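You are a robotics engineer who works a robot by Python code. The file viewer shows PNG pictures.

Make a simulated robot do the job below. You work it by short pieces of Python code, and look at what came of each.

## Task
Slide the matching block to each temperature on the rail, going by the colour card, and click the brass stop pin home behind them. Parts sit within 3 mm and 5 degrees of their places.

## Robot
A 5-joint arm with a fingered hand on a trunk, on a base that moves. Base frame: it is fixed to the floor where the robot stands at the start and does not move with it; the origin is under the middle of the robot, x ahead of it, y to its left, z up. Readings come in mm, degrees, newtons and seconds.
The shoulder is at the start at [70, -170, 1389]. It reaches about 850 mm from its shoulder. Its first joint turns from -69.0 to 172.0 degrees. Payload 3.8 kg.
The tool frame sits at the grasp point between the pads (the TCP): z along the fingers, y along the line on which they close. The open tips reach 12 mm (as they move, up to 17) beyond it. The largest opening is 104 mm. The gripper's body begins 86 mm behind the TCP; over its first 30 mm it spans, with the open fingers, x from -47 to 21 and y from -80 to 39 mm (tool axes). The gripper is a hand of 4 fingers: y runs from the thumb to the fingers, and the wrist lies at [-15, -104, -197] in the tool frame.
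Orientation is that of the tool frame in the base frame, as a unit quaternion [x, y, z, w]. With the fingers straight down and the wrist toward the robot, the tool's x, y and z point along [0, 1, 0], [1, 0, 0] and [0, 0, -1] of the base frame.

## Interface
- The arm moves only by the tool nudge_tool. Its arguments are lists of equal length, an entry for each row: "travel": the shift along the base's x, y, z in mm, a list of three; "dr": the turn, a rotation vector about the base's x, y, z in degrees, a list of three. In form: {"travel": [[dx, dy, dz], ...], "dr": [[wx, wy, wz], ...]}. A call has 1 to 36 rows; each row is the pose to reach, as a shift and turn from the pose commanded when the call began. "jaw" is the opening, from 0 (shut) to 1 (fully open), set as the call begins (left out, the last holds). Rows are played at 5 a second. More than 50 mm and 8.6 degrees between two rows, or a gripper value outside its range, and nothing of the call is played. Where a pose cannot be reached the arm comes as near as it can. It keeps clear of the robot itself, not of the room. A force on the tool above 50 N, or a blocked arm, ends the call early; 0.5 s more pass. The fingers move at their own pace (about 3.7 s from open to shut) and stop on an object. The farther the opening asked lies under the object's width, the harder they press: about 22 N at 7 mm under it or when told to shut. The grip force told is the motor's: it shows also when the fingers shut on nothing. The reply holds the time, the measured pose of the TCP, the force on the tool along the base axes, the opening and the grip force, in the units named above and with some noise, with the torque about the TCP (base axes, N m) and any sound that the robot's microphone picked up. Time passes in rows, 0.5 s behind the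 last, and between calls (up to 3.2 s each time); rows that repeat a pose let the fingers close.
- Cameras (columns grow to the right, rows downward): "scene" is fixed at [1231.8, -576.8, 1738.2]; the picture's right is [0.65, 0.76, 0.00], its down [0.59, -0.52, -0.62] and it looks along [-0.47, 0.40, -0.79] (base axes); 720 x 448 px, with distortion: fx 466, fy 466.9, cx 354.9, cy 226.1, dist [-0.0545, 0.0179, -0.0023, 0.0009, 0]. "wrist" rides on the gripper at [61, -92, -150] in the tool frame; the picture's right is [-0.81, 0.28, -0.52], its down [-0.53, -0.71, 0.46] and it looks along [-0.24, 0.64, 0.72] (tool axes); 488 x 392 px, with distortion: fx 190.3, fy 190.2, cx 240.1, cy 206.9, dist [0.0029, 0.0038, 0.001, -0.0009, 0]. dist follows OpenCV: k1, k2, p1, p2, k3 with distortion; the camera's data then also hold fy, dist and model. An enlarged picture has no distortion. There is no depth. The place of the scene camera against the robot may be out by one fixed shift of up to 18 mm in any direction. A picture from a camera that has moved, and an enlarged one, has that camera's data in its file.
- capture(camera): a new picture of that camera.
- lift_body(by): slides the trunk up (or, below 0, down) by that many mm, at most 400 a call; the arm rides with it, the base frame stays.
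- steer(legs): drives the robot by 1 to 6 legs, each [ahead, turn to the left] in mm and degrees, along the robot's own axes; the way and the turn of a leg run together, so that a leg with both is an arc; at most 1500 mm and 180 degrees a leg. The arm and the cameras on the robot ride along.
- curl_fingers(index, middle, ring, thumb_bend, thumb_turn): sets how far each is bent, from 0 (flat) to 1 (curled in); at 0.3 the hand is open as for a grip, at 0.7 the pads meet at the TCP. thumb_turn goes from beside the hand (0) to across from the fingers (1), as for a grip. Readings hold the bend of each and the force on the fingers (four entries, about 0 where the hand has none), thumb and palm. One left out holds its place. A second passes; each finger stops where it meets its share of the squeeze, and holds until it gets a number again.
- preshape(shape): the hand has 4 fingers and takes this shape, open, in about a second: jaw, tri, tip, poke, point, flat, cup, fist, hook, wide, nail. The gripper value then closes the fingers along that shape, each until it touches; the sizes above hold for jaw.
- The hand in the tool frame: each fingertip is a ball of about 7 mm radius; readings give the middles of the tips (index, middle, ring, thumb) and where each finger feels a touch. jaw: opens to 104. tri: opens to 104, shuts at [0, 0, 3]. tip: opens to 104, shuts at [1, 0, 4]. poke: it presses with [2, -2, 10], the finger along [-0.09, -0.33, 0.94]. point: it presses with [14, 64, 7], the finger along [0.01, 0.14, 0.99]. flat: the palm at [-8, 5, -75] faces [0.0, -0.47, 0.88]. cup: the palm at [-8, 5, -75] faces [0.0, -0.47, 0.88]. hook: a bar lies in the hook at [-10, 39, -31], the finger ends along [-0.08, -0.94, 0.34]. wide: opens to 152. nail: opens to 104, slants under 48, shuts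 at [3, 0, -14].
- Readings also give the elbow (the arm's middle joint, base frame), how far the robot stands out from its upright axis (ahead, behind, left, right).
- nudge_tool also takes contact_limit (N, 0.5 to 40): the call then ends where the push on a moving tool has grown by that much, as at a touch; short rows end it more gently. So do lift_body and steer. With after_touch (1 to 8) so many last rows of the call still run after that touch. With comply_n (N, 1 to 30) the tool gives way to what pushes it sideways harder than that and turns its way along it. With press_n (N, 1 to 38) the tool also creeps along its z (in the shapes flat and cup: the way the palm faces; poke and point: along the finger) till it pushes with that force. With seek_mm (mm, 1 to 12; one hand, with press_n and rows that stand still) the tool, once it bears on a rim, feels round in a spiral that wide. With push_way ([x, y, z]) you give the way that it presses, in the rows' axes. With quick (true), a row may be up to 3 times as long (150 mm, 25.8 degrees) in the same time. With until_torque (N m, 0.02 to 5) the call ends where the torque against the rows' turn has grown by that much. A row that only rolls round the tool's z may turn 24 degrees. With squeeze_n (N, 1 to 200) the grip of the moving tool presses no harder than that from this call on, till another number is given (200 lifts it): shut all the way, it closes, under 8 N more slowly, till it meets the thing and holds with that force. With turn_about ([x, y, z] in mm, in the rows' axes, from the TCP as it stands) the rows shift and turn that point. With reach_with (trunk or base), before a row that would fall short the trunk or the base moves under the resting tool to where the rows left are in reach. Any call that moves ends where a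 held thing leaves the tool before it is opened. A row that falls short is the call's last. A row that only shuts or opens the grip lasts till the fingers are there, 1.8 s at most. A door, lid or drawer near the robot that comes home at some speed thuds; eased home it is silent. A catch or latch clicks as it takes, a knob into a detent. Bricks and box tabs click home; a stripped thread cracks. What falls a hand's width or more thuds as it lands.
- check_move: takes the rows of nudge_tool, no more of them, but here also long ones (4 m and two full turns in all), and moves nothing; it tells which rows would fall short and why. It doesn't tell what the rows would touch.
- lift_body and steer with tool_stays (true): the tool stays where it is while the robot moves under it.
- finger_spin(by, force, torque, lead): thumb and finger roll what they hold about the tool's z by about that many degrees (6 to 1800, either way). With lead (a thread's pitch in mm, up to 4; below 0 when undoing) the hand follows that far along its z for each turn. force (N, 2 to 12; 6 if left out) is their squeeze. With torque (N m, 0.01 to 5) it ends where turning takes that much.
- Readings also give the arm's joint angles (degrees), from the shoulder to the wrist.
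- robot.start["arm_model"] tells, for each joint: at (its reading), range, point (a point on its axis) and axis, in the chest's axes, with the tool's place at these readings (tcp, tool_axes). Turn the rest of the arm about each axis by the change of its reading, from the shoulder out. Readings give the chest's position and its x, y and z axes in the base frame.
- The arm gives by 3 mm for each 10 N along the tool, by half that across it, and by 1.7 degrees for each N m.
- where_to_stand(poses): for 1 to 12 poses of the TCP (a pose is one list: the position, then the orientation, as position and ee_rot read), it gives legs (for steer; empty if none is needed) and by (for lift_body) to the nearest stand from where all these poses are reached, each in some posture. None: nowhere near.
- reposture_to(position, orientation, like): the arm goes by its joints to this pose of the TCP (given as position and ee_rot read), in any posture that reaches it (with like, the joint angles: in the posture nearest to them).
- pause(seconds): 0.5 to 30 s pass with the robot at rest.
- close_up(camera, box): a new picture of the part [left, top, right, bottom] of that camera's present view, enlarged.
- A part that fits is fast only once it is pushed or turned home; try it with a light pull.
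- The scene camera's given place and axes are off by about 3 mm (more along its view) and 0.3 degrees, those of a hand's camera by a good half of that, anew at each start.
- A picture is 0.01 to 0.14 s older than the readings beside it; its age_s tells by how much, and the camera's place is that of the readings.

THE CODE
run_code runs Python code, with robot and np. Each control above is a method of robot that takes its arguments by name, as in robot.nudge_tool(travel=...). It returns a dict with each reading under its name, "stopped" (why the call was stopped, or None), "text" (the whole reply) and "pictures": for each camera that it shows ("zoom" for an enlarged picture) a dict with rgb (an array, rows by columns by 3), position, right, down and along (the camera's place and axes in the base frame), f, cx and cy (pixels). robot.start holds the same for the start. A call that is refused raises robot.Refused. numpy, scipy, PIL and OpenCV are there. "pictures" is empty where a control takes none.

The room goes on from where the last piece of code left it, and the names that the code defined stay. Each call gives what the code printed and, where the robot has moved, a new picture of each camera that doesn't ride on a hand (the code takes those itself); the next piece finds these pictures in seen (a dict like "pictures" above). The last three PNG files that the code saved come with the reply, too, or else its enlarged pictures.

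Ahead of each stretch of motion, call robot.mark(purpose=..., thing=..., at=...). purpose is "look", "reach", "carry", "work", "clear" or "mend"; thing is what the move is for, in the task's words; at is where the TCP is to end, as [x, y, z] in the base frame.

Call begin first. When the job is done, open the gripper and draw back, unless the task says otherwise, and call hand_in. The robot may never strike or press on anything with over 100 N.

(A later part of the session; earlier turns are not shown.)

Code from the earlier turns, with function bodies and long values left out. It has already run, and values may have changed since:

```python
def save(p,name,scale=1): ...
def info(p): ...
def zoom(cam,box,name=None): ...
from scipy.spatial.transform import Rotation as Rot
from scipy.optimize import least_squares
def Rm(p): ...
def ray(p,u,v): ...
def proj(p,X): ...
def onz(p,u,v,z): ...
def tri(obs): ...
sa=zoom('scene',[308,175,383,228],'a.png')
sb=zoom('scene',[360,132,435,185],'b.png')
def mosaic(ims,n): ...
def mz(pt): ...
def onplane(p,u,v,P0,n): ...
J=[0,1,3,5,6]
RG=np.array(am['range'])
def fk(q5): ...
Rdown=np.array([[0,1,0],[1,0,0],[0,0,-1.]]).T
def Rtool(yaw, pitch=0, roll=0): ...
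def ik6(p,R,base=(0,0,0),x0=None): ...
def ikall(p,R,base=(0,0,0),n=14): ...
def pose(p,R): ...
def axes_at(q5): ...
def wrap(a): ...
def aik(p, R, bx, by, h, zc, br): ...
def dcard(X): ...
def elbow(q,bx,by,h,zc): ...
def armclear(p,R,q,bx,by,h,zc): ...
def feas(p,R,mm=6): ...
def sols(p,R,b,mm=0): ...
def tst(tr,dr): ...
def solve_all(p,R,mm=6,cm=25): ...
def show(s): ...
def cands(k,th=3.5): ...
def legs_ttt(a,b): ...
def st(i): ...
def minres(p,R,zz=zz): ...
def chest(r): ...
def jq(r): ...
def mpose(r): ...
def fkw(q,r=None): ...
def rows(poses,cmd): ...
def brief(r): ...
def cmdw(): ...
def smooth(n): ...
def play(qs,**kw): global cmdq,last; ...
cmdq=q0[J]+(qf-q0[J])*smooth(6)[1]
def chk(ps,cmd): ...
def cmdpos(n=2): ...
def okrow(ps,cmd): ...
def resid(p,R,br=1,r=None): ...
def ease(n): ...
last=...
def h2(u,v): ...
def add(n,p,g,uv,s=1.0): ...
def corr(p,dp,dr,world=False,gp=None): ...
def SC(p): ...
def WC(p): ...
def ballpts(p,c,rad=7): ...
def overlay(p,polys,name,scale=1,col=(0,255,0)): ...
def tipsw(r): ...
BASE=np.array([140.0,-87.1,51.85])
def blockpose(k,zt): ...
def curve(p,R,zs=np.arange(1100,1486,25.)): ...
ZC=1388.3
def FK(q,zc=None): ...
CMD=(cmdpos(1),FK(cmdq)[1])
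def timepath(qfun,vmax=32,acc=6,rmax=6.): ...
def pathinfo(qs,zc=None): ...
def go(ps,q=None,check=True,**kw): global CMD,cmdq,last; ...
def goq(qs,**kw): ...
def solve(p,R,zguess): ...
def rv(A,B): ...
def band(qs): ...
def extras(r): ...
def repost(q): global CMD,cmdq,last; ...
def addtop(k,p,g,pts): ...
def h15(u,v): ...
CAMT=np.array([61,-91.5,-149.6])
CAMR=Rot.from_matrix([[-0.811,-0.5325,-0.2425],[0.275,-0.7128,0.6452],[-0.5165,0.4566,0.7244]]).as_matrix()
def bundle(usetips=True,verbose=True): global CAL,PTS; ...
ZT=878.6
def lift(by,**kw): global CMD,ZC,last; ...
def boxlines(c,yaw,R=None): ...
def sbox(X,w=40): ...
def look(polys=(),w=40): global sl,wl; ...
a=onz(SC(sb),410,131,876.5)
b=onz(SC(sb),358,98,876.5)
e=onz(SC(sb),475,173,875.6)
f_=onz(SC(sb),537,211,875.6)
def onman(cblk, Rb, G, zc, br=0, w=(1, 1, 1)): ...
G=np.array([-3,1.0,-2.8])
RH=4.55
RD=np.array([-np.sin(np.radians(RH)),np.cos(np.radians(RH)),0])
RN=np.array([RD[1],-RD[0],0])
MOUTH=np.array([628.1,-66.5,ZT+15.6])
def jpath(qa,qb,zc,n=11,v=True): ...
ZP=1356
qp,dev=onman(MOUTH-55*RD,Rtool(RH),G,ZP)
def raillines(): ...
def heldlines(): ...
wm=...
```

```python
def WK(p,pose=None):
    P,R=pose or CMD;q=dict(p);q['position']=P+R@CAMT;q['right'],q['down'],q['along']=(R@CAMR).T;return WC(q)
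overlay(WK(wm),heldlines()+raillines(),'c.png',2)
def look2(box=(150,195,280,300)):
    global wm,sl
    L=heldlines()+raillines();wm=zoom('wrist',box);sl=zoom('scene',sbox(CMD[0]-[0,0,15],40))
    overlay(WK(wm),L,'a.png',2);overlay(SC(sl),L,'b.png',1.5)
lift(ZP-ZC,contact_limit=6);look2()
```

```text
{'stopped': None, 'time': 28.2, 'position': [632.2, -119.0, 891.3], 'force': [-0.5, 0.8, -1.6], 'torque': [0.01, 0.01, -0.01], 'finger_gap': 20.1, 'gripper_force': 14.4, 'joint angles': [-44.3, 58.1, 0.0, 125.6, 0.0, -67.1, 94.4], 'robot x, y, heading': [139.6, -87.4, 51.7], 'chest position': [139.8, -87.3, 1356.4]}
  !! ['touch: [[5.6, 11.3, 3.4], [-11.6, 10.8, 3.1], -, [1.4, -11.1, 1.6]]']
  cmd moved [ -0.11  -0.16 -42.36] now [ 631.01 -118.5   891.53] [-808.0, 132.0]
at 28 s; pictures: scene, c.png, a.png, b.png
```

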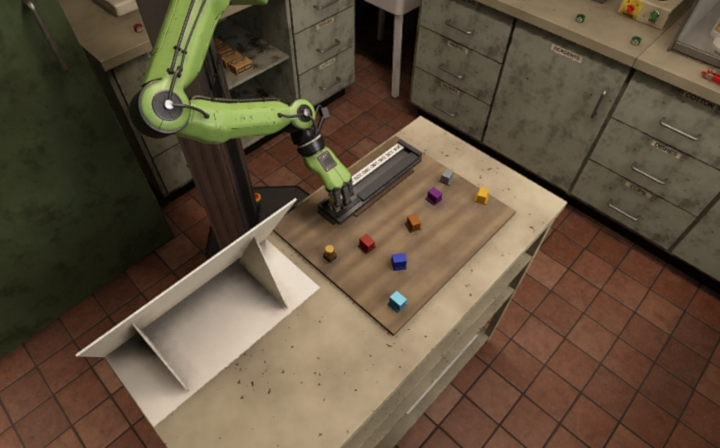

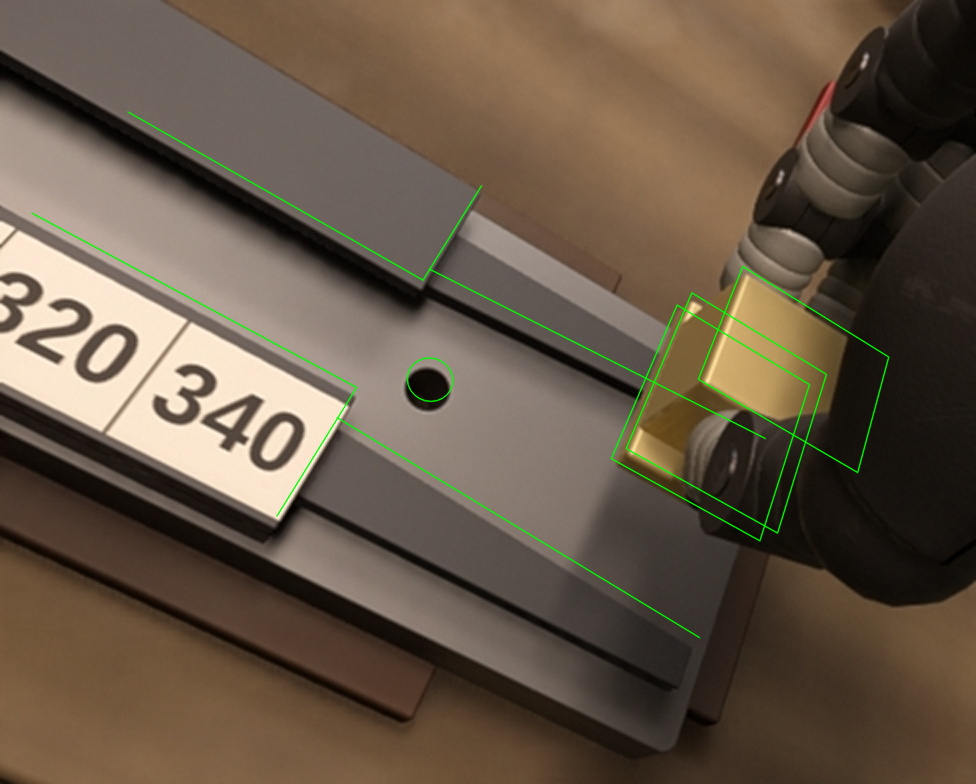

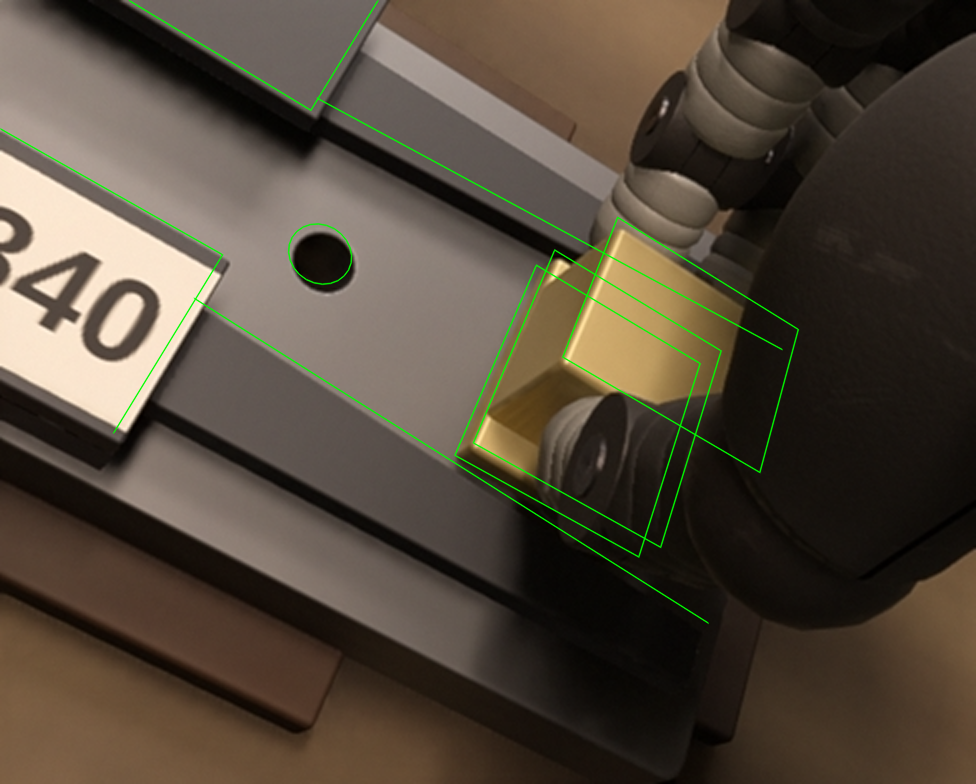

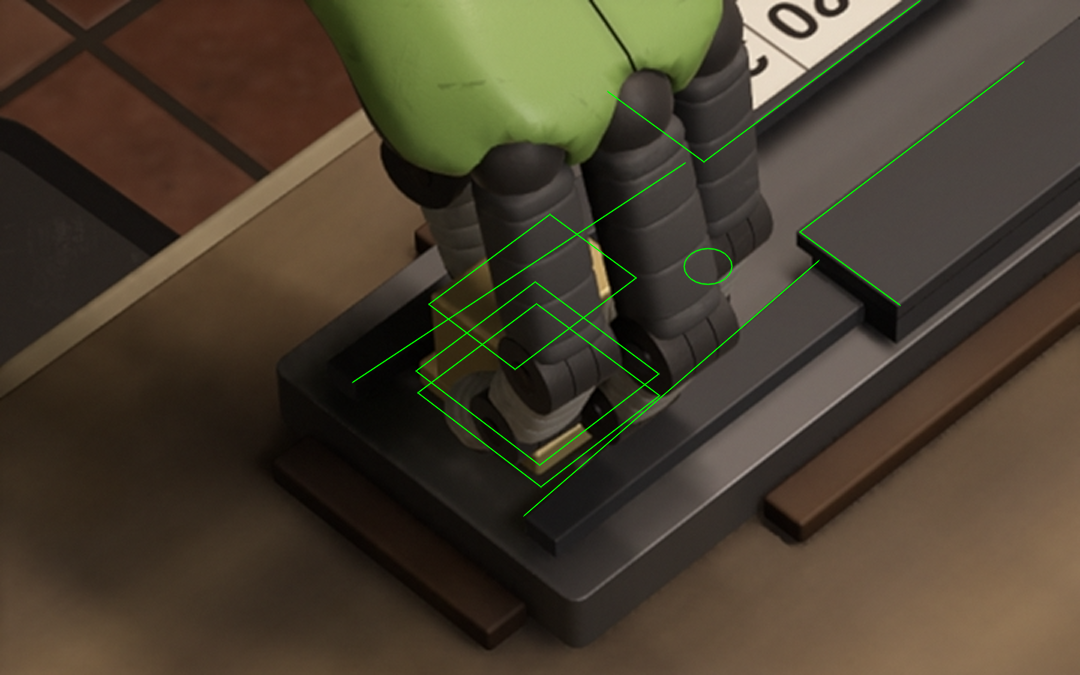

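```python
RR=np.stack([RN,RD,[0,0,1]],1)
def fitblock(wp,wobs,sp,sobs,robs):
    # points in block frame (x across, y along rail, z up from top)
    Wc=WK(wp);Sc=SC(sp);c0=CMD[0]+CMD[1]@G
    def f(x):
        Rb=RR@Rot.from_rotvec(x[3:6],degrees=True).as_matrix();c=c0+x[:3];w=dict(Wc);w['position']=Wc['position']+x[6:9];r=[]
        for P,uv in wobs: r+=list(proj(w,c+Rb@P)[0]-h2(*uv))
        for P,uv in sobs: r+=list((proj(Sc,c+Rb@P)[0]-h15(*uv))/1.5)
        for n,uv in robs: r+=list(proj(w,PTS[n])[0]-h2(*uv))
        return np.r_[r,x[6:9]/1.0]
    s=least_squares(f,np.zeros(9));x=s.x;Rb=RR@Rot.from_rotvec(x[3:6],degrees=True).as_matrix()
    print('top (n,s,z)',RR.T@(c0+x[:3]-MOUTH),'foot',RR.T@(c0+x[:3]+Rb@[0,0,-28]-MOUTH)+[0,0,28],'rot',x[3:6],'cam',x[6:9],'rms',np.sqrt(np.mean(s.fun**2)))
    return x
e=0.25
fitblock(wm,[((11-e,15-e,-e),(622,227)),((-11+e,15-e,-e),(567,361)),((-16+e,15-e,-22-e),(472,447)),((16-e,15-e,-22-e),(556,258)),((-11,15-e,-22),(487,415))],sl,[((-11+e,-15+e,-e),(430,299)),((16-e,-15+e,-22-e),(535,455)),((-16+e,-15+e,-22-e),(419,360))],[('hole',(323.5,262)),('lipLi',(229,264)),('lipRi',(312,115))])
a=zoom('wrist',[200,215,260,270]);save(a,'a.png',2)
b=zoom('scene',sbox(CMD[0]-[0,0,15],20));b['rgb']=np.clip((b['rgb']/255.)**0.6*255,0,255);save(b,'b.png',1.5)
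```

```text
top (n,s,z) [ -1.34 -54.42   0.56] foot [ -1.41 -53.72   0.57] rot [ 1.42  0.14 -1.18] cam [ 0.32  1.03 -0.53] rms 0.7375191421724786
at 28 s; pictures: a.png, b.png
```

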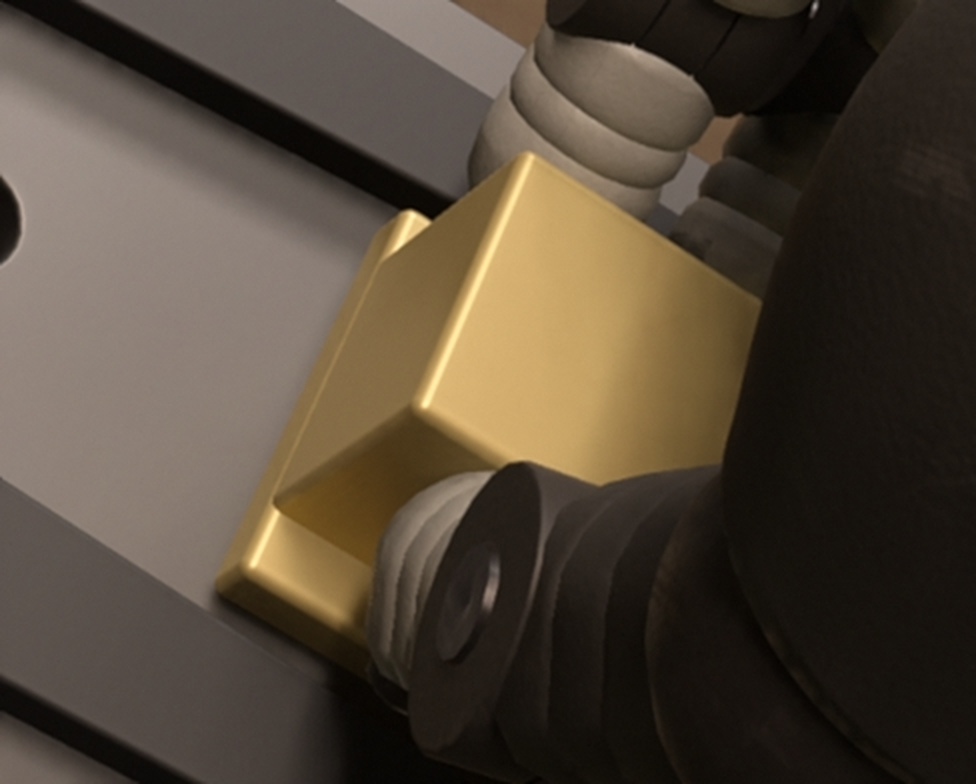

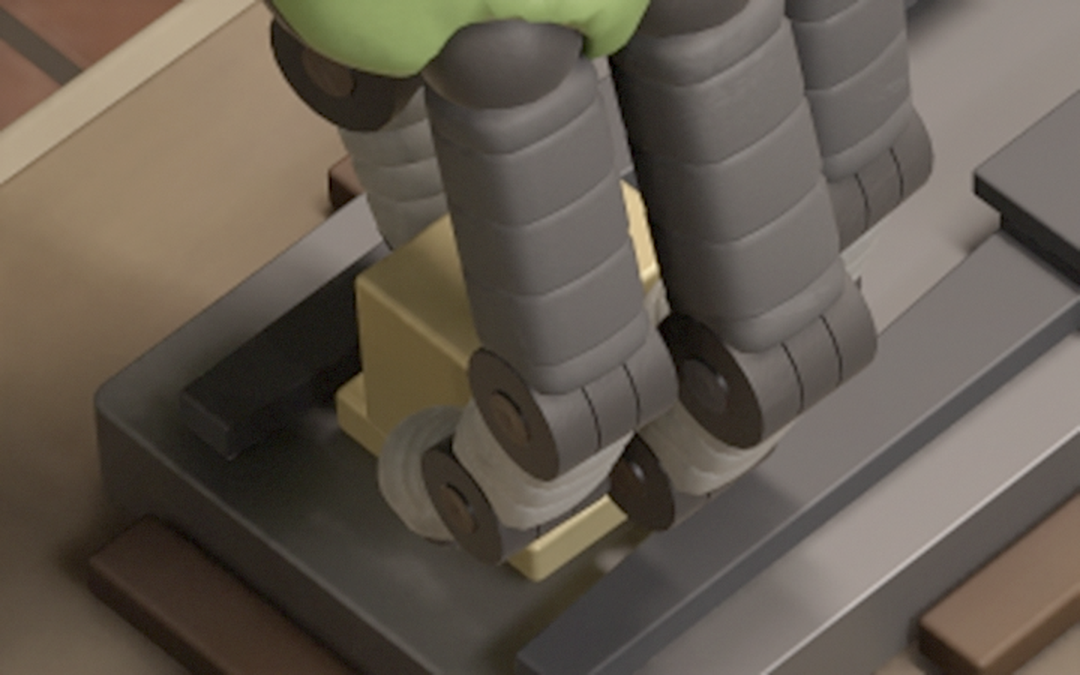

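```python
G=np.array([-2.2,-0.2,-3.2]);MOUTH[2]=893.5
def slide(d0,d1,Rb,lim=8,step=6):
    ds=np.linspace(d0,d1,int(np.ceil(abs(d1-d0)/step))+1)[1:]
    o=[onman(MOUTH+d*RD,Rb,G,ZC) for d in ds];print('max lean',np.abs([x for q,x in o]).max(0))
    return goq([q for q,x in o],contact_limit=lim)
Rb=Rtool(RH+0.8)
robot.mark(purpose='work',thing='pale straw block (200)',at=(MOUTH+15*RD-Rb@G).tolist())
slide(-54,15,Rb);print(last['finger forces'],last['fingertips']);look2()
```

```text
max lean [0.84 0.2  0.14]
{'stopped': None, 'time': 31.5, 'position': [628.2, -49.0, 891.6], 'force': [-1.4, -0.2, -2.6], 'torque': [-0.01, 0.03, 0.0], 'finger_gap': 19.7, 'gripper_force': 14.0, 'joint angles': [-26.4, 38.5, 0.0, 124.4, 0.0, -78.0, 70.4], 'robot x, y, heading': [139.6, -87.4, 51.7], 'chest position': [139.6, -87.3, 1356.4]}
  !! ['touch: [[5.8, 10.9, 3.1], [-11.1, 11.5, 3.4], -, [0.0, -11.9, 0.9]]']
[6.0, 3.9, 0.0, 0.1, 11.3, 0.0] [[5.5, 15.5, 3.0], [-11.4, 15.0, 3.1], [-27.2, 11.9, 0.1], [0.1, -15.6, 1.5]]
at 31 s; pictures: scene, a.png, b.png
```

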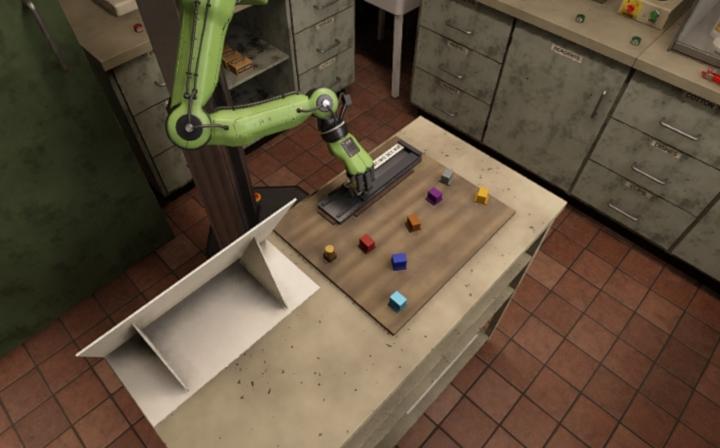

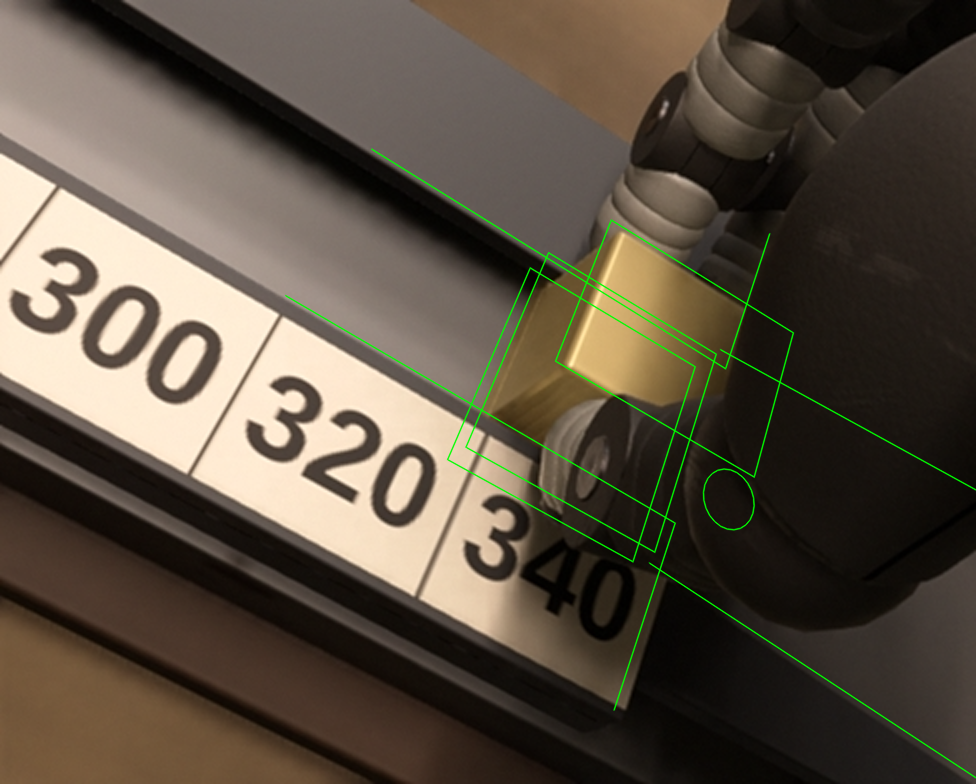

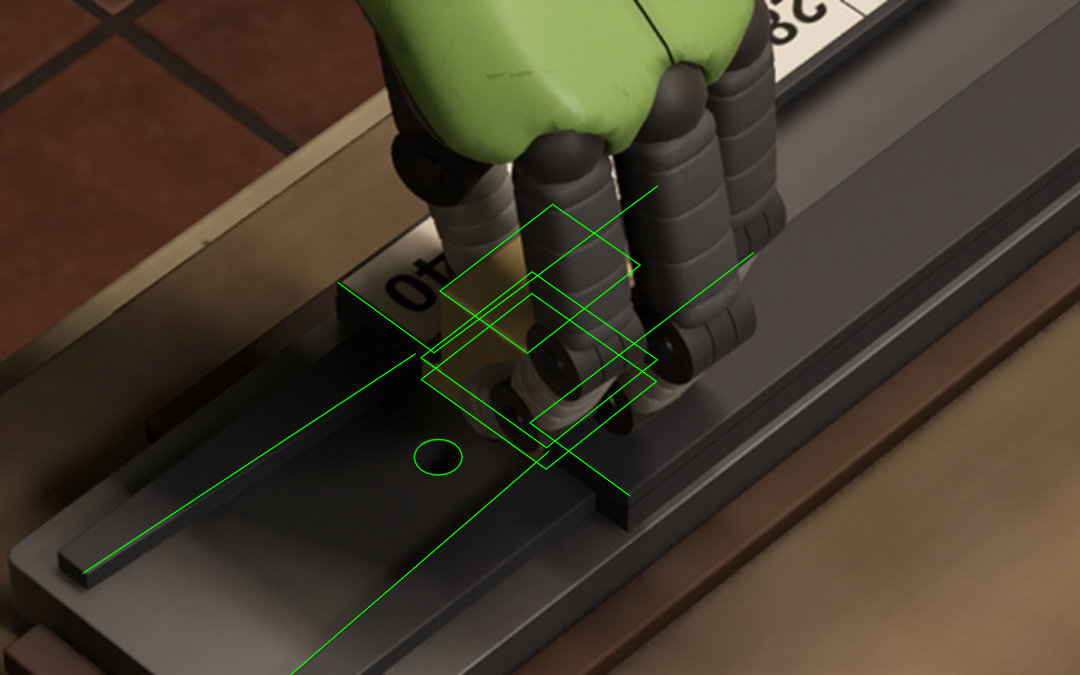

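```python
G0=np.array([-2.5,0.0,-2.9])
def pickopts(k,fl,zs):
    c,yaw=blockpose(k,ZT);Rb=Rtool(yaw-fl)
    for zc in zs:
        for br in (0,1):
            q,r,m=aik(c-Rb@G0,Rb,*BASE,zc,br)
            if m<0 or abs(r)>12: continue
            q,x=onman(c,Rb,G0,zc,br,(1.3,1,3));p,R=FK(q,zc)
            print(k,fl,zc,br,q.round(),'lean',x,'clear',round(float(armclear(p,R,q,*BASE,zc))))
pickopts('straw',0,range(1340,1450,20));pickopts('lblue',180,range(1125,1280,25));pickopts('grey',0,range(1220,1380,30))
def placeopts(x):
    Rb=Rtool(RH)@Rot.from_rotvec(x,degrees=True).as_matrix();best=[]
    for zc in range(1280,1440,4):
        o=[aik(MOUTH+d*RD-Rb@G0,Rb,*BASE,zc,0) for d in (-52,-35,-15,0,15)]
        best.append((max(abs(a[1]) for a in o),zc,min(a[2] for a in o),o[0][0]))
    b=min(best,key=lambda b:b[0]);return b
for x in ([0,0,0],[0,5,0],[0,-5,0],[3,0,0],[-3,0,0]): print(x,placeopts(x))
```

```text
straw 0 1340 0 [ 33.  19.  59. -58.  17.] lean [-0.95 -5.69  0.41] clear 126
straw 0 1360 0 [ 33.  19.  54. -53.  17.] lean [-0.89 -5.17  0.38] clear 127
straw 0 1380 0 [ 34.  18.  49. -49.  17.] lean [-0.8  -4.63  0.34] clear 127
straw 0 1400 0 [ 35.  18.  42. -43.  17.] lean [-0.7  -4.07  0.3 ] clear 127
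straw 0 1420 0 [ 38.  17.  33. -37.  17.] lean [-0.55 -3.47  0.26] clear 127
lblue 180 1125 0 [  44.   54.   55. -115.   94.] lean [ 1.19  1.75 -0.1 ] clear 47
lblue 180 1150 0 [  42.   53.   53. -112.   96.] lean [ 0.83  1.18 -0.07] clear 64
lblue 180 1175 0 [  41.   52.   50. -109.   97.] lean [ 0.64  0.88 -0.05] clear 78
lblue 180 1200 0 [  40.   51.   48. -106.   98.] lean [ 0.62  0.84 -0.05] clear 86
lblue 180 1225 0 [  40.   49.   44. -102.  100.] lean [ 0.78  1.04 -0.06] clear 95
lblue 180 1250 0 [ 39.  48.  41. -98. 101.] lean [ 1.13  1.5  -0.08] clear 103
lblue 180 1275 0 [ 38.  47.  38. -93. 103.] lean [ 1.67  2.24 -0.12] clear 110
grey 0 1220 0 [ 23.  20. 102. -93.  31.] lean [-0.02 -0.07  0.  ] clear 1
grey 0 1250 0 [ 20.  19. 100. -88.  32.] lean [ 0.19  0.57 -0.04] clear 24
grey 0 1280 0 [ 18.  19.  96. -83.  33.] lean [ 0.46  1.26 -0.09] clear 49
grey 0 1310 0 [ 17.  18.  92. -77.  34.] lean [ 0.76  1.98 -0.14] clear 74
grey 0 1340 0 [ 16.  18.  88. -72.  34.] lean [ 1.1   2.71 -0.2 ] clear 101
grey 0 1370 0 [ 15.  17.  82. -66.  35.] lean [ 1.44  3.44 -0.25] clear 123
[0, 0, 0] (np.float64(1.4641625664561224), 1356, array(18.55), array([-43.19,  57.66, 125.33, -67.72,  93.57]))
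[0, 5, 0] (np.float64(0.9893853436281858), 1364, array(19.24), array([-46.76,  59.76, 123.31, -59.86,  99.91]))
[0, -5, 0] (np.float64(3.1608095215597833), 1340, array(15.76), array([-39.96,  57.08, 128.24, -76.44,  88.36]))
[3, 0, 0] (np.float64(1.8406584620046507), 1408, array(28.5), array([-36.93,  46.1 , 115.39, -62.09,  81.25]))
[-3, 0, 0] (np.float64(1.2020438992262994), 1312, array(10.76), array([-52.07,  74.58, 133.11, -72.38, 112.24]))
at 31 s; pictures: none, as the robot has not moved
```

```python
def planpick(k,fl,zc=None,br=0,zguess=1250):
    c,yaw=blockpose(k,ZT);Rb=Rtool(yaw-fl)
    if zc is None: q,zc=solve(c-Rb@G0,Rb,zguess);x=np.zeros(3)
    else:
        q,x=onman(c,Rb,G0,zc,br,(1.3,1,3))
        for it in range(3):
            Rx=Rb@Rot.from_rotvec(x,degrees=True).as_matrix();gp=c-[0,0,5.9]
            q,dx=onman(gp+Rx@[0,0,-5.9],Rx,G0,zc,br,(1.3,1,3));x=Rot.from_matrix(Rb.T@FK(q,zc)[1]).as_rotvec(degrees=True)
    p,R=FK(q,zc);return dict(k=k,c=c,yaw=yaw-fl,q=q,zc=zc,x=x,G=R.T@(c-p),p=p)
pk=planpick('straw',0,1405);print(pk)
jpath(cmdq,pk['q'],1455)
Rb=Rtool(RH)@Rot.from_rotvec(pk['x'],degrees=True).as_matrix()
for zc in (1315,1325,1335):
    print(zc)
    for d in (-52,-35,-15,0,15): print('  ',d,*onman(MOUTH+d*RD,Rb,pk['G'],zc))
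jpath(pk['q'],onman(MOUTH-52*RD,Rb,pk['G'],1325)[0],1450)
```

```text
{'k': 'straw', 'c': array([843.28, 176.04, 878.6 ]), 'yaw': np.float64(27.55620073709136), 'q': array([ 35.89,  17.74,  40.06, -41.83,  17.18]), 'zc': 1405, 'x': array([-0.7 , -4.02,  0.26]), 'G': array([-2.89,  0.02, -2.75]), 'p': array([842.05, 178.43, 875.65])}
[[627.0, -49.0, 989.0], [664.0, -36.0, 973.0], [698.0, -22.0, 959.0], [730.0, -6.0, 947.0], [757.0, 12.0, 936.0], [781.0, 33.0, 928.0], [801.0, 57.0, 921.0], [817.0, 84.0, 917.0], [829.0, 113.0, 917.0], [838.0, 145.0, 919.0], [842.0, 178.0, 926.0]]
rows 31 lowest tip 904 clear 168 max tilt 4
1315
   -52 [-44.65  63.56 133.05 -78.1   96.93] [-2.93  0.2  -0.07]
   -35 [-37.35  54.78 132.94 -82.43  86.05] [-2.63 -0.41  0.29]
   -15 [-30.89  47.69 132.41 -86.23  77.37] [-1.66 -0.54  0.35]
   0 [-26.87  43.51 131.82 -88.44  72.41] [-0.76 -0.32  0.2 ]
   15 [-23.33  39.93 131.1  -90.22  68.3 ] [ 0.2   0.1  -0.06]
1325
   -52 [-42.87  60.08 131.29 -77.31  93.15] [-2.2   0.03  0.03]
   -35 [-36.67  52.88 131.17 -81.02  84.23] [-1.85 -0.31  0.22]
   -15 [-30.76  46.5  130.68 -84.48  76.47] [-0.95 -0.31  0.2 ]
   0 [-26.98  42.6  130.12 -86.56  71.86] [-0.11 -0.05  0.03]
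   15 [-23.59  39.19 129.44 -88.27  67.96] [ 0.79  0.39 -0.25]
1335
   -52 [-41.47  57.24 129.5  -76.29  90.13] [-1.47 -0.04  0.06]
   -35 [-36.02  51.08 129.38 -79.58  82.54] [-1.1  -0.2   0.14]
   -15 [-30.58  45.3  128.92 -82.76  75.53] [-0.25 -0.08  0.05]
   0 [-27.01  41.65 128.4  -84.71  71.24] [ 0.52  0.22 -0.14]
   15 [-23.77  38.41 127.75 -86.35  67.56] [ 1.37  0.66 -0.42]
[[842.0, 178.0, 921.0], [849.0, 118.0, 912.0], [849.0, 62.0, 911.0], [843.0, 13.0, 917.0], [832.0, -27.0, 929.0], [814.0, -57.0, 943.0], [790.0, -80.0, 958.0], [760.0, -95.0, 973.0], [723.0, -104.0, 988.0], [680.0, -111.0, 1001.0], [631.0, -116.0, 1016.0]]
rows 31 lowest tip 898 clear 139 max tilt 10
at 31 s; pictures: none, as the robot has not moved
```

```python
def release(name,zc,jaw=0.42):
    robot.mark(purpose='clear',thing=name,at=(CMD[0]+[0,0,zc-ZC]).tolist())
    go([CMD],cmdq,check=False,jaw=jaw)
    if last['finger_gap']<32: print('not open');return False
    return lift(zc-ZC)
def lookpick(pk):
    global wl,sl
    L=boxlines(pk['c'],pk['yaw']);wl=zoom('wrist',[175,195,285,285]);sl=zoom('scene',sbox(CMD[0]-[0,0,8],40))
    overlay(WK(wl),L,'a.png',2);overlay(SC(sl),L,'b.png',1.5)
def reach(pk,name):
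    robot.mark(purpose='reach',thing=name,at=pk['p'].tolist())
    ok=repost(pk['q']) and np.linalg.norm(mpose(last)[0]-CMD[0])<4.5 and lift(pk['zc']-ZC)
    lookpick(pk);return ok
if release('pale straw block (200)',1455): reach(pk,'straw block (220)')
```

```text
{'stopped': None, 'time': 32.8, 'position': [628.4, -49.1, 891.5], 'force': [-0.2, -0.8, -0.6], 'torque': [0.02, -0.05, 0.02], 'finger_gap': 43.4, 'gripper_force': 0.2, 'joint angles': [-26.5, 38.5, 0.0, 124.4, 0.0, -77.9, 70.4], 'robot x, y, heading': [139.6, -87.4, 51.7], 'chest position': [139.6, -87.2, 1356.4]}
  !! ['mean force: [-0.07, 0.05, -0.27]']
{'stopped': None, 'time': 34.5, 'position': [628.5, -49.4, 989.2], 'force': [0.3, 0.0, -0.4], 'torque': [0.0, -0.01, 0.02], 'finger_gap': 43.3, 'gripper_force': 0.1, 'joint angles': [-26.5, 38.6, 0.0, 124.5, 0.0, -77.9, 70.5], 'robot x, y, heading': [139.6, -87.4, 51.7], 'chest position': [139.3, -86.4, 1455.1]}
  cmd moved [ 0.44  0.13 99.32] now [627.57 -49.17 989.77] [-907.0, 33.0]
{'stopped': None, 'time': 37.6, 'position': [841.5, 178.2, 925.3], 'force': [0.8, -0.6, -0.6], 'torque': [0.03, 0.03, -0.03], 'finger_gap': 43.3, 'gripper_force': 0.1, 'joint angles': [36.2, 17.7, 0.0, 39.9, 0.0, -42.1, 17.2], 'robot x, y, heading': [139.6, -87.4, 51.7], 'chest position': [139.1, -86.3, 1455.1]}
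  err [-0.55 -0.23 -0.67] [-0.03  0.17 -0.13] [ 0.31 -0.04 -0.16 -0.27  0.02]
{'stopped': None, 'time': 38.8, 'position': [842.1, 177.3, 876.2], 'force': [-0.7, 0.5, -0.2], 'torque': [-0.01, 0.03, -0.02], 'finger_gap': 43.3, 'gripper_force': 0.1, 'joint angles': [36.1, 17.8, 0.0, 40.2, 0.0, -42.3, 17.3], 'robot x, y, heading': [139.6, -87.4, 51.7], 'chest position': [139.4, -86.6, 1403.8]}
  cmd moved [ -0.08  -0.16 -50.24] now [841.97 178.27 875.72] [-857.0, 83.0]
at 39 s; pictures: scene, a.png, b.png
```

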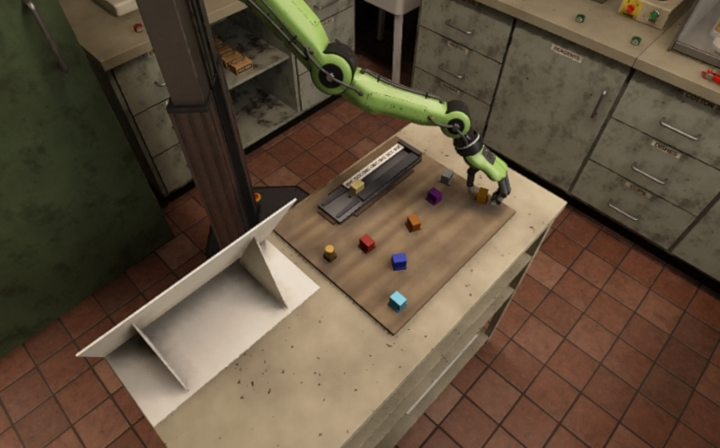

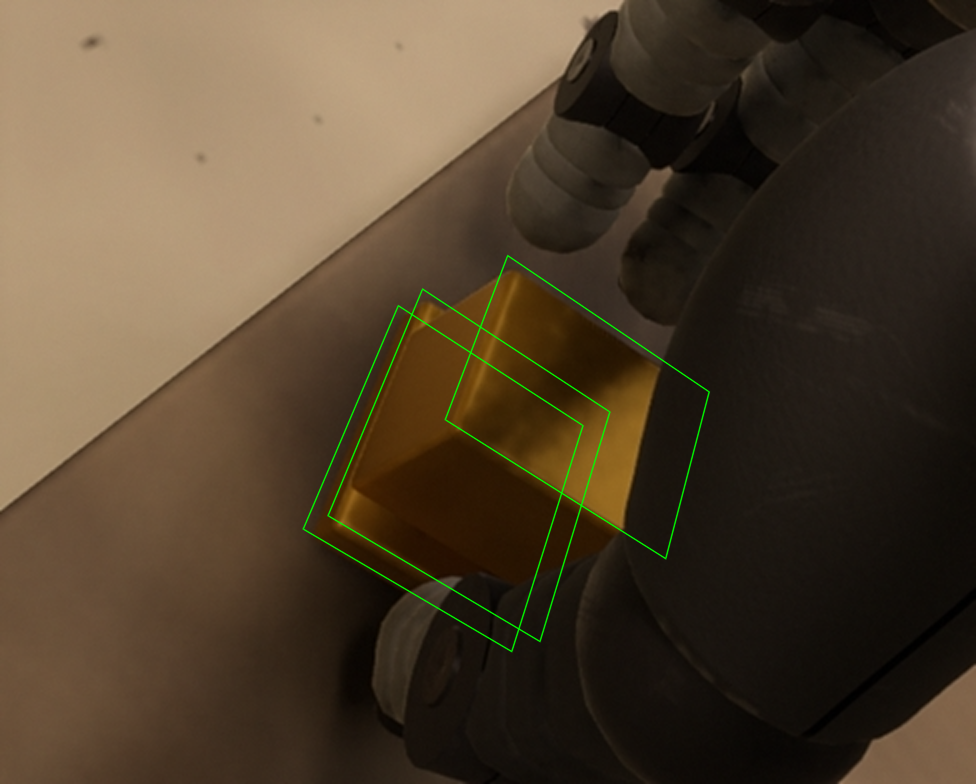

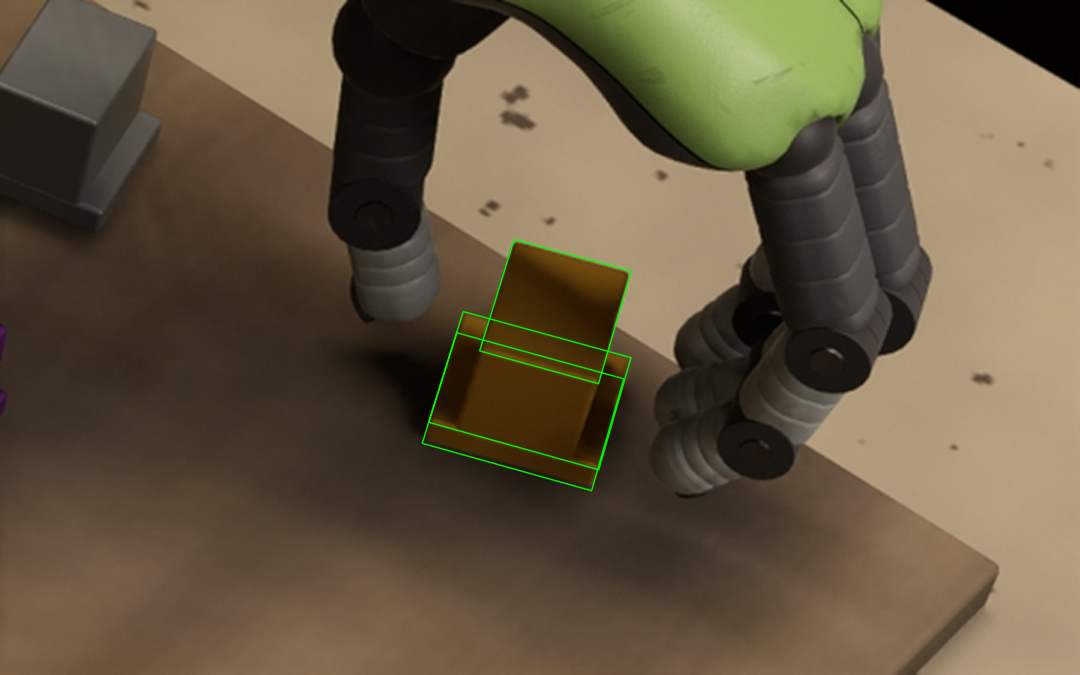

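```python
D0=-54
def placeR(pk): return Rtool(RH+0.5)@Rot.from_rotvec(pk['x'],degrees=True).as_matrix()
def gripcarry(pk,name,zt,zp):
    global G,Rb,ZP
    go([CMD],cmdq,check=False,jaw=0.13,squeeze_n=14);print(last['finger forces'])
    if not(17<last['finger_gap']<25): print('bad grip');return False
    G=pk['G']+[0,0,-0.3];Rb=placeR(pk);ZP=zp
    qp,dev=onman(MOUTH+D0*RD+[0,0,0.3],Rb,G,zp)
    robot.mark(purpose='carry',thing=name,at=FK(qp,zp)[0].tolist())
    ok=lift(zt-ZC) and repost(qp);look2();return ok
def heldlines():
    p,R=CMD;return boxlines(p+R@G,0,R@Rot.from_rotvec(pk['x'],degrees=True).as_matrix().T@Rdown.T)
MOUTH=np.array([627.9,-66.5,893.2])
gripcarry(pk,'straw block (220)',1465,1334)
sr=zoom('scene',[322,165,402,215]);overlay(SC(sr),raillines()+boxlines(MOUTH+15*RD+[0,0,.4],RH),'c.png',1.5)
```

```text
{'stopped': None, 'time': 40.1, 'position': [840.9, 177.9, 874.2], 'force': [0.7, -0.5, -1.0], 'torque': [0.01, 0.0, -0.01], 'finger_gap': 21.4, 'gripper_force': 14.1, 'joint angles': [36.0, 17.8, 0.0, 40.1, 0.0, -42.2, 17.3], 'robot x, y, heading': [139.6, -87.4, 51.7], 'chest position': [139.7, -86.5, 1403.7]}
  !! ['mean force: [-0.08, -0.17, 0.08]', 'touch: [[5.8, 11.7, 3.6], [-11.0, 11.9, 2.5], -, [-0.6, -10.2, 1.9]]']
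[6.6, 4.0, 0.1, 0.0, 10.3, 0.0]
{'stopped': None, 'time': 41.5, 'position': [842.4, 178.4, 934.2], 'force': [0.5, -0.5, -2.5], 'torque': [0.0, 0.02, 0.01], 'finger_gap': 21.0, 'gripper_force': 14.1, 'joint angles': [36.0, 17.7, 0.0, 40.0, 0.0, -42.1, 17.3], 'robot x, y, heading': [139.6, -87.4, 51.7], 'chest position': [140.8, -86.5, 1463.6]}
  !! ['touch: [[6.1, 11.9, 3.4], [-11.5, 12.1, 2.4], -, [-0.6, -9.5, 1.8]]']
  cmd moved [ 0.06  0.18 59.6 ] now [842.03 178.45 935.32] [-917.0, 23.0]
Traceback (most recent call last):
  File "code42", line 15, in <module>
    gripcarry(pk,'straw block (220)',1465,1334)
    ~~~~~~~~~^^^^^^^^^^^^^^^^^^^^^^^^^^^^^^^^^^
  File "code42", line 11, in gripcarry
    ok=lift(zt-ZC) and repost(qp);look2();return ok
                       ~~~~~~^^^^
  File "code28", line 9, in repost
    r=robot.reposture_to(position=p.tolist(),orientation=Rot.from_matrix(R).as_quat().tolist(),like=like.tolist());last=r;LOG.append(r);brief(r);extras(r)
Refused: it found no way there; nothing moved
at 41 s; pictures: scene
```

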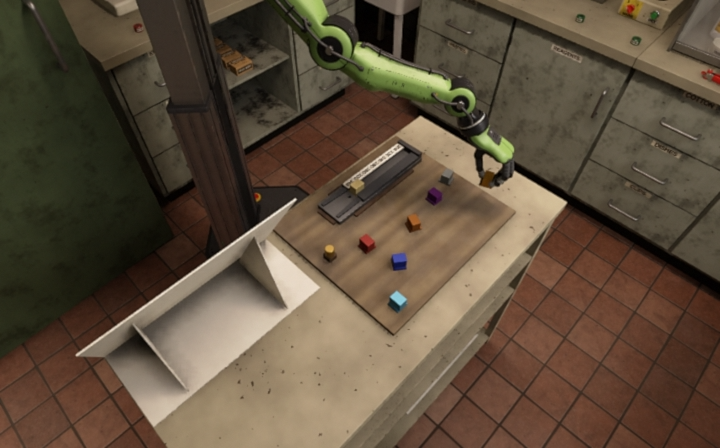

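```python
for zp in (1325,1334,1345,1355):
  for d in (-54,-45):
    qp,dev=onman(MOUTH+d*RD+[0,0,0.3],Rb,G,zp);print(zp,d,qp,dev);print('   ',chk([FK(qp)],CMD))
    qa=cmdq.copy();qs=timepath(lambda t:qa+(qp-qa)*t);print('   ',len(qs),chk([FK(q) for q in qs],CMD))
```

```text
1325 -54 [-44.1   61.56 131.24 -76.24  94.61] [-2.12  0.11 -0.02]
    would fall short: row 1 (row 1: the arm can't take that pose from this posture; short by 200.0 mm and 12.0 degrees; another posture of the arm reaches the last pose; with reach_with the robot looks for a place from which the rows are in reach)
    19 every row is in reach
1325 -45 [-40.5   57.22 131.26 -78.36  89.24] [-2.08 -0.13  0.12]
    would fall short: row 1 (row 1: the arm can't take that pose from this posture; short by 104.0 mm and 7.0 degrees; another posture of the arm reaches the last pose; with reach_with the robot looks for a place from which the rows are in reach)
    19 every row is in reach
1334 -54 [-42.65  58.7  129.63 -75.43  91.52] [-1.5   0.01  0.03]
    would fall short: row 1 (row 1: the arm can't take that pose from this posture; short by 185.0 mm and 11.0 degrees; another posture of the arm reaches the last pose; with reach_with the robot looks for a place from which the rows are in reach)
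    19 every row is in reach
1334 -45 [-39.52  55.05 129.64 -77.3   87.01] [-1.41 -0.12  0.1 ]
    every row is in reach
    18 every row is in reach
1345 -54 [-41.19  55.75 127.64 -74.26  88.4 ] [-0.74 -0.03  0.03]
    would fall short: row 1 (row 1: the arm can't take that pose from this posture; short by 184.0 mm and 11.0 degrees; another posture of the arm reaches the last pose; with reach_with the robot looks for a place from which the rows are in reach)
    19 every row is in reach
1345 -45 [-38.47  52.68 127.64 -75.91  84.61] [-0.63 -0.07  0.06]
    would fall short: row 1 (row 1: the arm can't take that pose from this posture; short by 114.0 mm and 7.0 degrees; another posture of the arm reaches the last pose; with reach_with the robot looks for a place from which the rows are in reach)
    18 every row is in reach
1355 -54 [-40.05  53.41 125.79 -73.07  85.96] [-0.08 -0.01  0.01]
    would fall short: row 1 (row 1: the arm can't take that pose from this posture; short by 183.0 mm and 11.0 degrees; another posture of the arm reaches the last pose; with reach_with the robot looks for a place from which the rows are in reach)
    18 every row is in reach
1355 -45 [-37.59  50.71 125.79 -74.57  82.65] [ 0.05  0.01 -0.01]
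    would fall short: row 1 (row 1: the arm can't take that pose from this posture; short by 136.0 mm and 9.0 degrees; another posture of the arm reaches the last pose; with reach_with the robot looks for a place from which the rows are in reach)
    18 every row is in reach
at 41 s; pictures: scene
```

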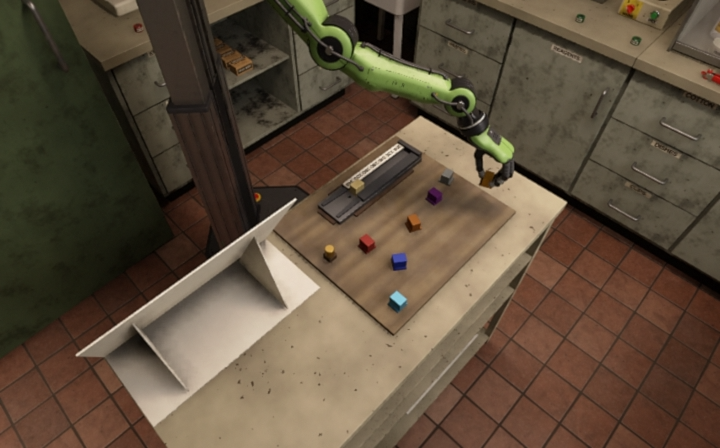

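```python
from scipy.interpolate import CubicSpline
def cartq(qa,qb,bulge=0,n=13,side=np.zeros(3)):
    (pa,Ra),(pb,Rb_)=FK(qa),FK(qb);w=Rot.from_matrix(Rb_@Ra.T).as_rotvec();ts=np.linspace(0,1,n);Q=[qa]
    for t in ts[1:-1]:
        p=pa+(pb-pa)*t+(np.array([0,0,bulge])+side)*4*t*(1-t);R=Rot.from_rotvec(w*t).as_matrix()@Ra;ql=qa+(qb-qa)*t
        def f(q):
            a,b=FK(q);return np.r_[(a-p)*[.5,.5,1],2*rv(b,R),0.3*(q-ql)]
        Q.append(least_squares(f,np.clip(ql,RG[J,0]+4.1,RG[J,1]-4.1),bounds=(RG[J,0]+4,RG[J,1]-4)).x)
    return CubicSpline(ts,np.array(Q+[qb]))
ZP=1336;qp,dev=onman(MOUTH+D0*RD+[0,0,0.4],Rb,G,ZP)
qs=timepath(cartq(cmdq,qp,10));pathinfo(qs);print([FK(q)[0].round().tolist() for q in qs[::2]])
goq(qs);look2()
sr=zoom('scene',[322,165,402,215]);overlay(SC(sr),raillines()+boxlines(MOUTH+15*RD+[0,0,.4],RH),'c.png',1.5)
```

```text
rows 19 lowest tip 924 clear 143 max tilt 6
[[841.0, 177.0, 936.0], [834.0, 166.0, 940.0], [818.0, 143.0, 950.0], [791.0, 107.0, 963.0], [758.0, 61.0, 978.0], [723.0, 12.0, 992.0], [687.0, -37.0, 1004.0], [656.0, -82.0, 1013.0], [639.0, -107.0, 1017.0], [632.0, -118.0, 1019.0]]
{'stopped': None, 'time': 45.7, 'position': [631.9, -116.3, 1019.7], 'force': [-0.9, -0.2, -2.4], 'torque': [-0.01, 0.02, 0.01], 'finger_gap': 20.5, 'gripper_force': 13.9, 'joint angles': [-42.3, 58.3, 0.0, 129.6, 0.0, -75.5, 90.8], 'robot x, y, heading': [139.6, -87.4, 51.7], 'chest position': [140.6, -86.9, 1463.6]}
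  !! ['touch: [[6.2, 12.1, 2.3], [-11.0, 11.8, 2.9], -, [0.2, -10.5, 2.1]]']
at 46 s; pictures: scene, a.png, b.png, c.png
```

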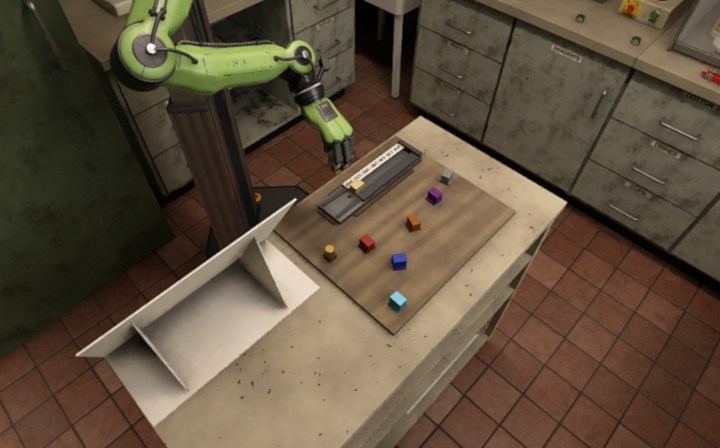

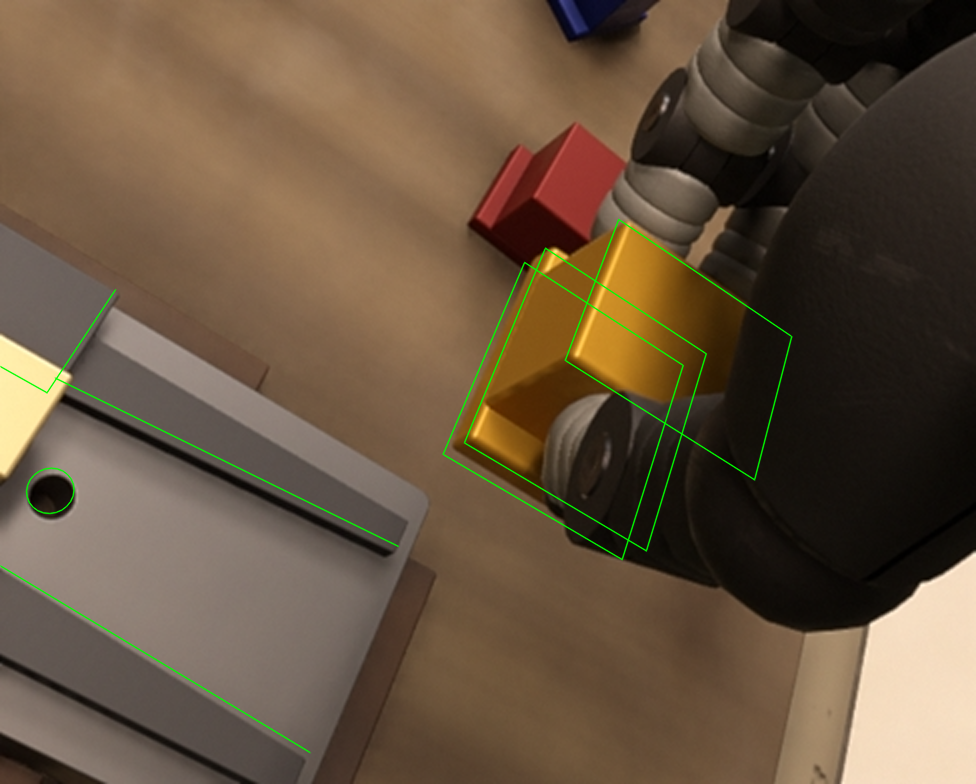

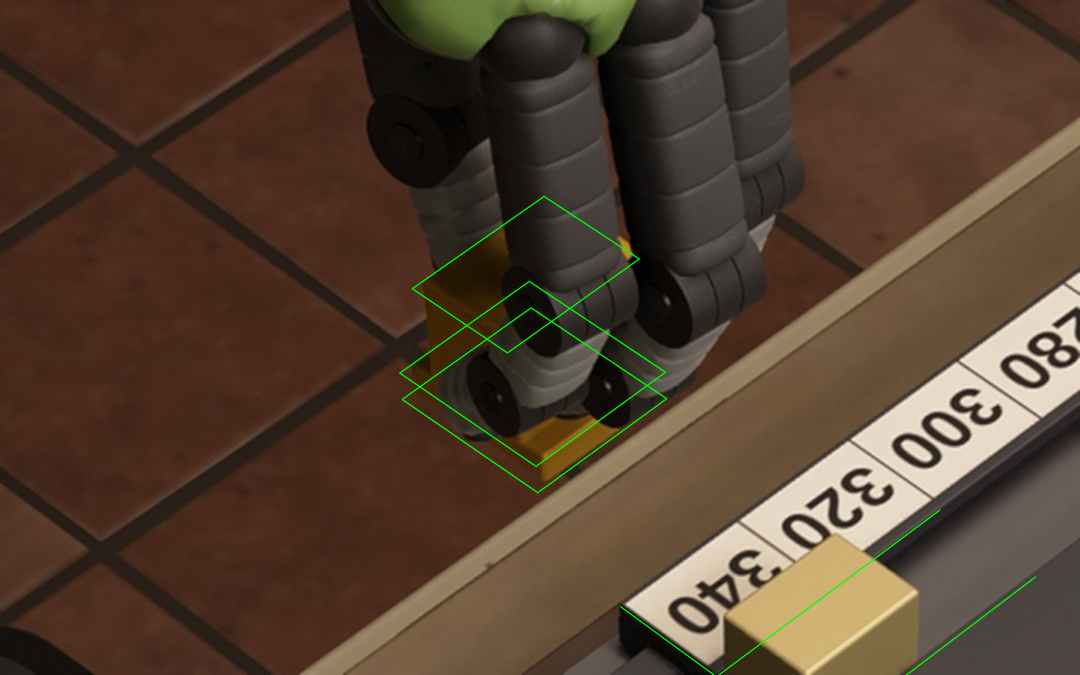

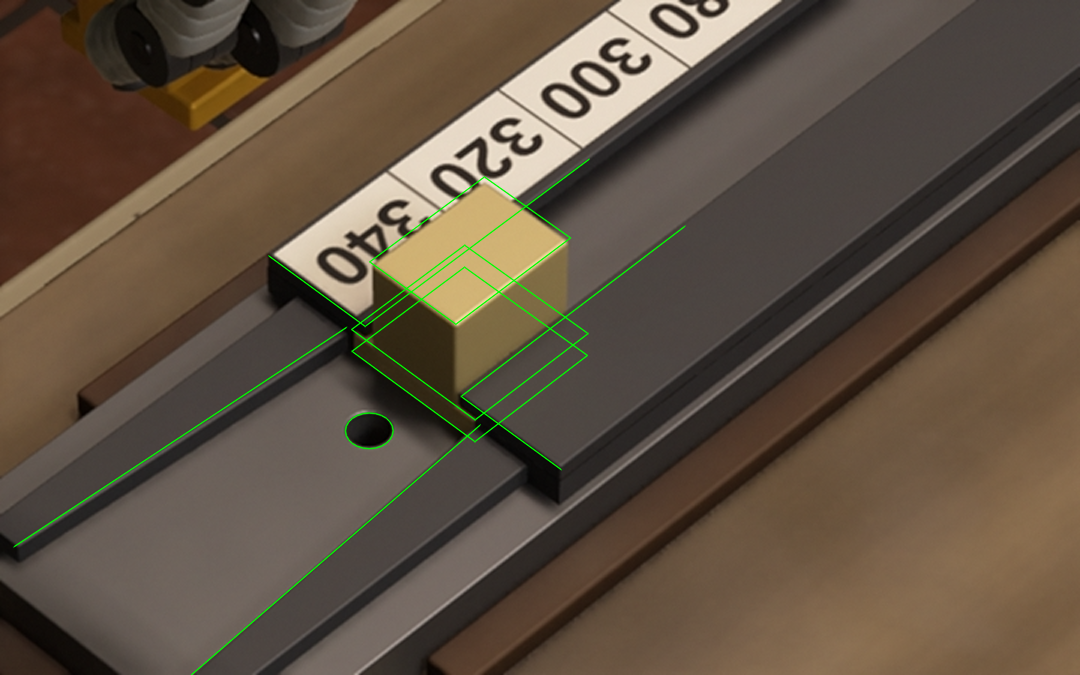

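```python
G=G+[0,0.8,0]
lift(ZP-ZC);look2()
```

```text
{'stopped': None, 'time': 47.7, 'position': [631.7, -117.1, 892.4], 'force': [-0.4, 0.6, -1.4], 'torque': [0.0, 0.02, 0.0], 'finger_gap': 20.5, 'gripper_force': 14.4, 'joint angles': [-42.4, 58.4, 0.0, 129.7, 0.0, -75.5, 91.0], 'robot x, y, heading': [139.6, -87.4, 51.7], 'chest position': [139.4, -88.6, 1335.1]}
  !! ['touch: [[6.0, 12.5, 3.5], [-10.7, 10.9, 2.7], -, [-0.3, -9.7, 1.5]]']
  cmd moved [  -0.1     0.59 -128.04] now [ 631.53 -116.99  891.12] [-788.0, 152.0]
at 48 s; pictures: scene, a.png, b.png
```

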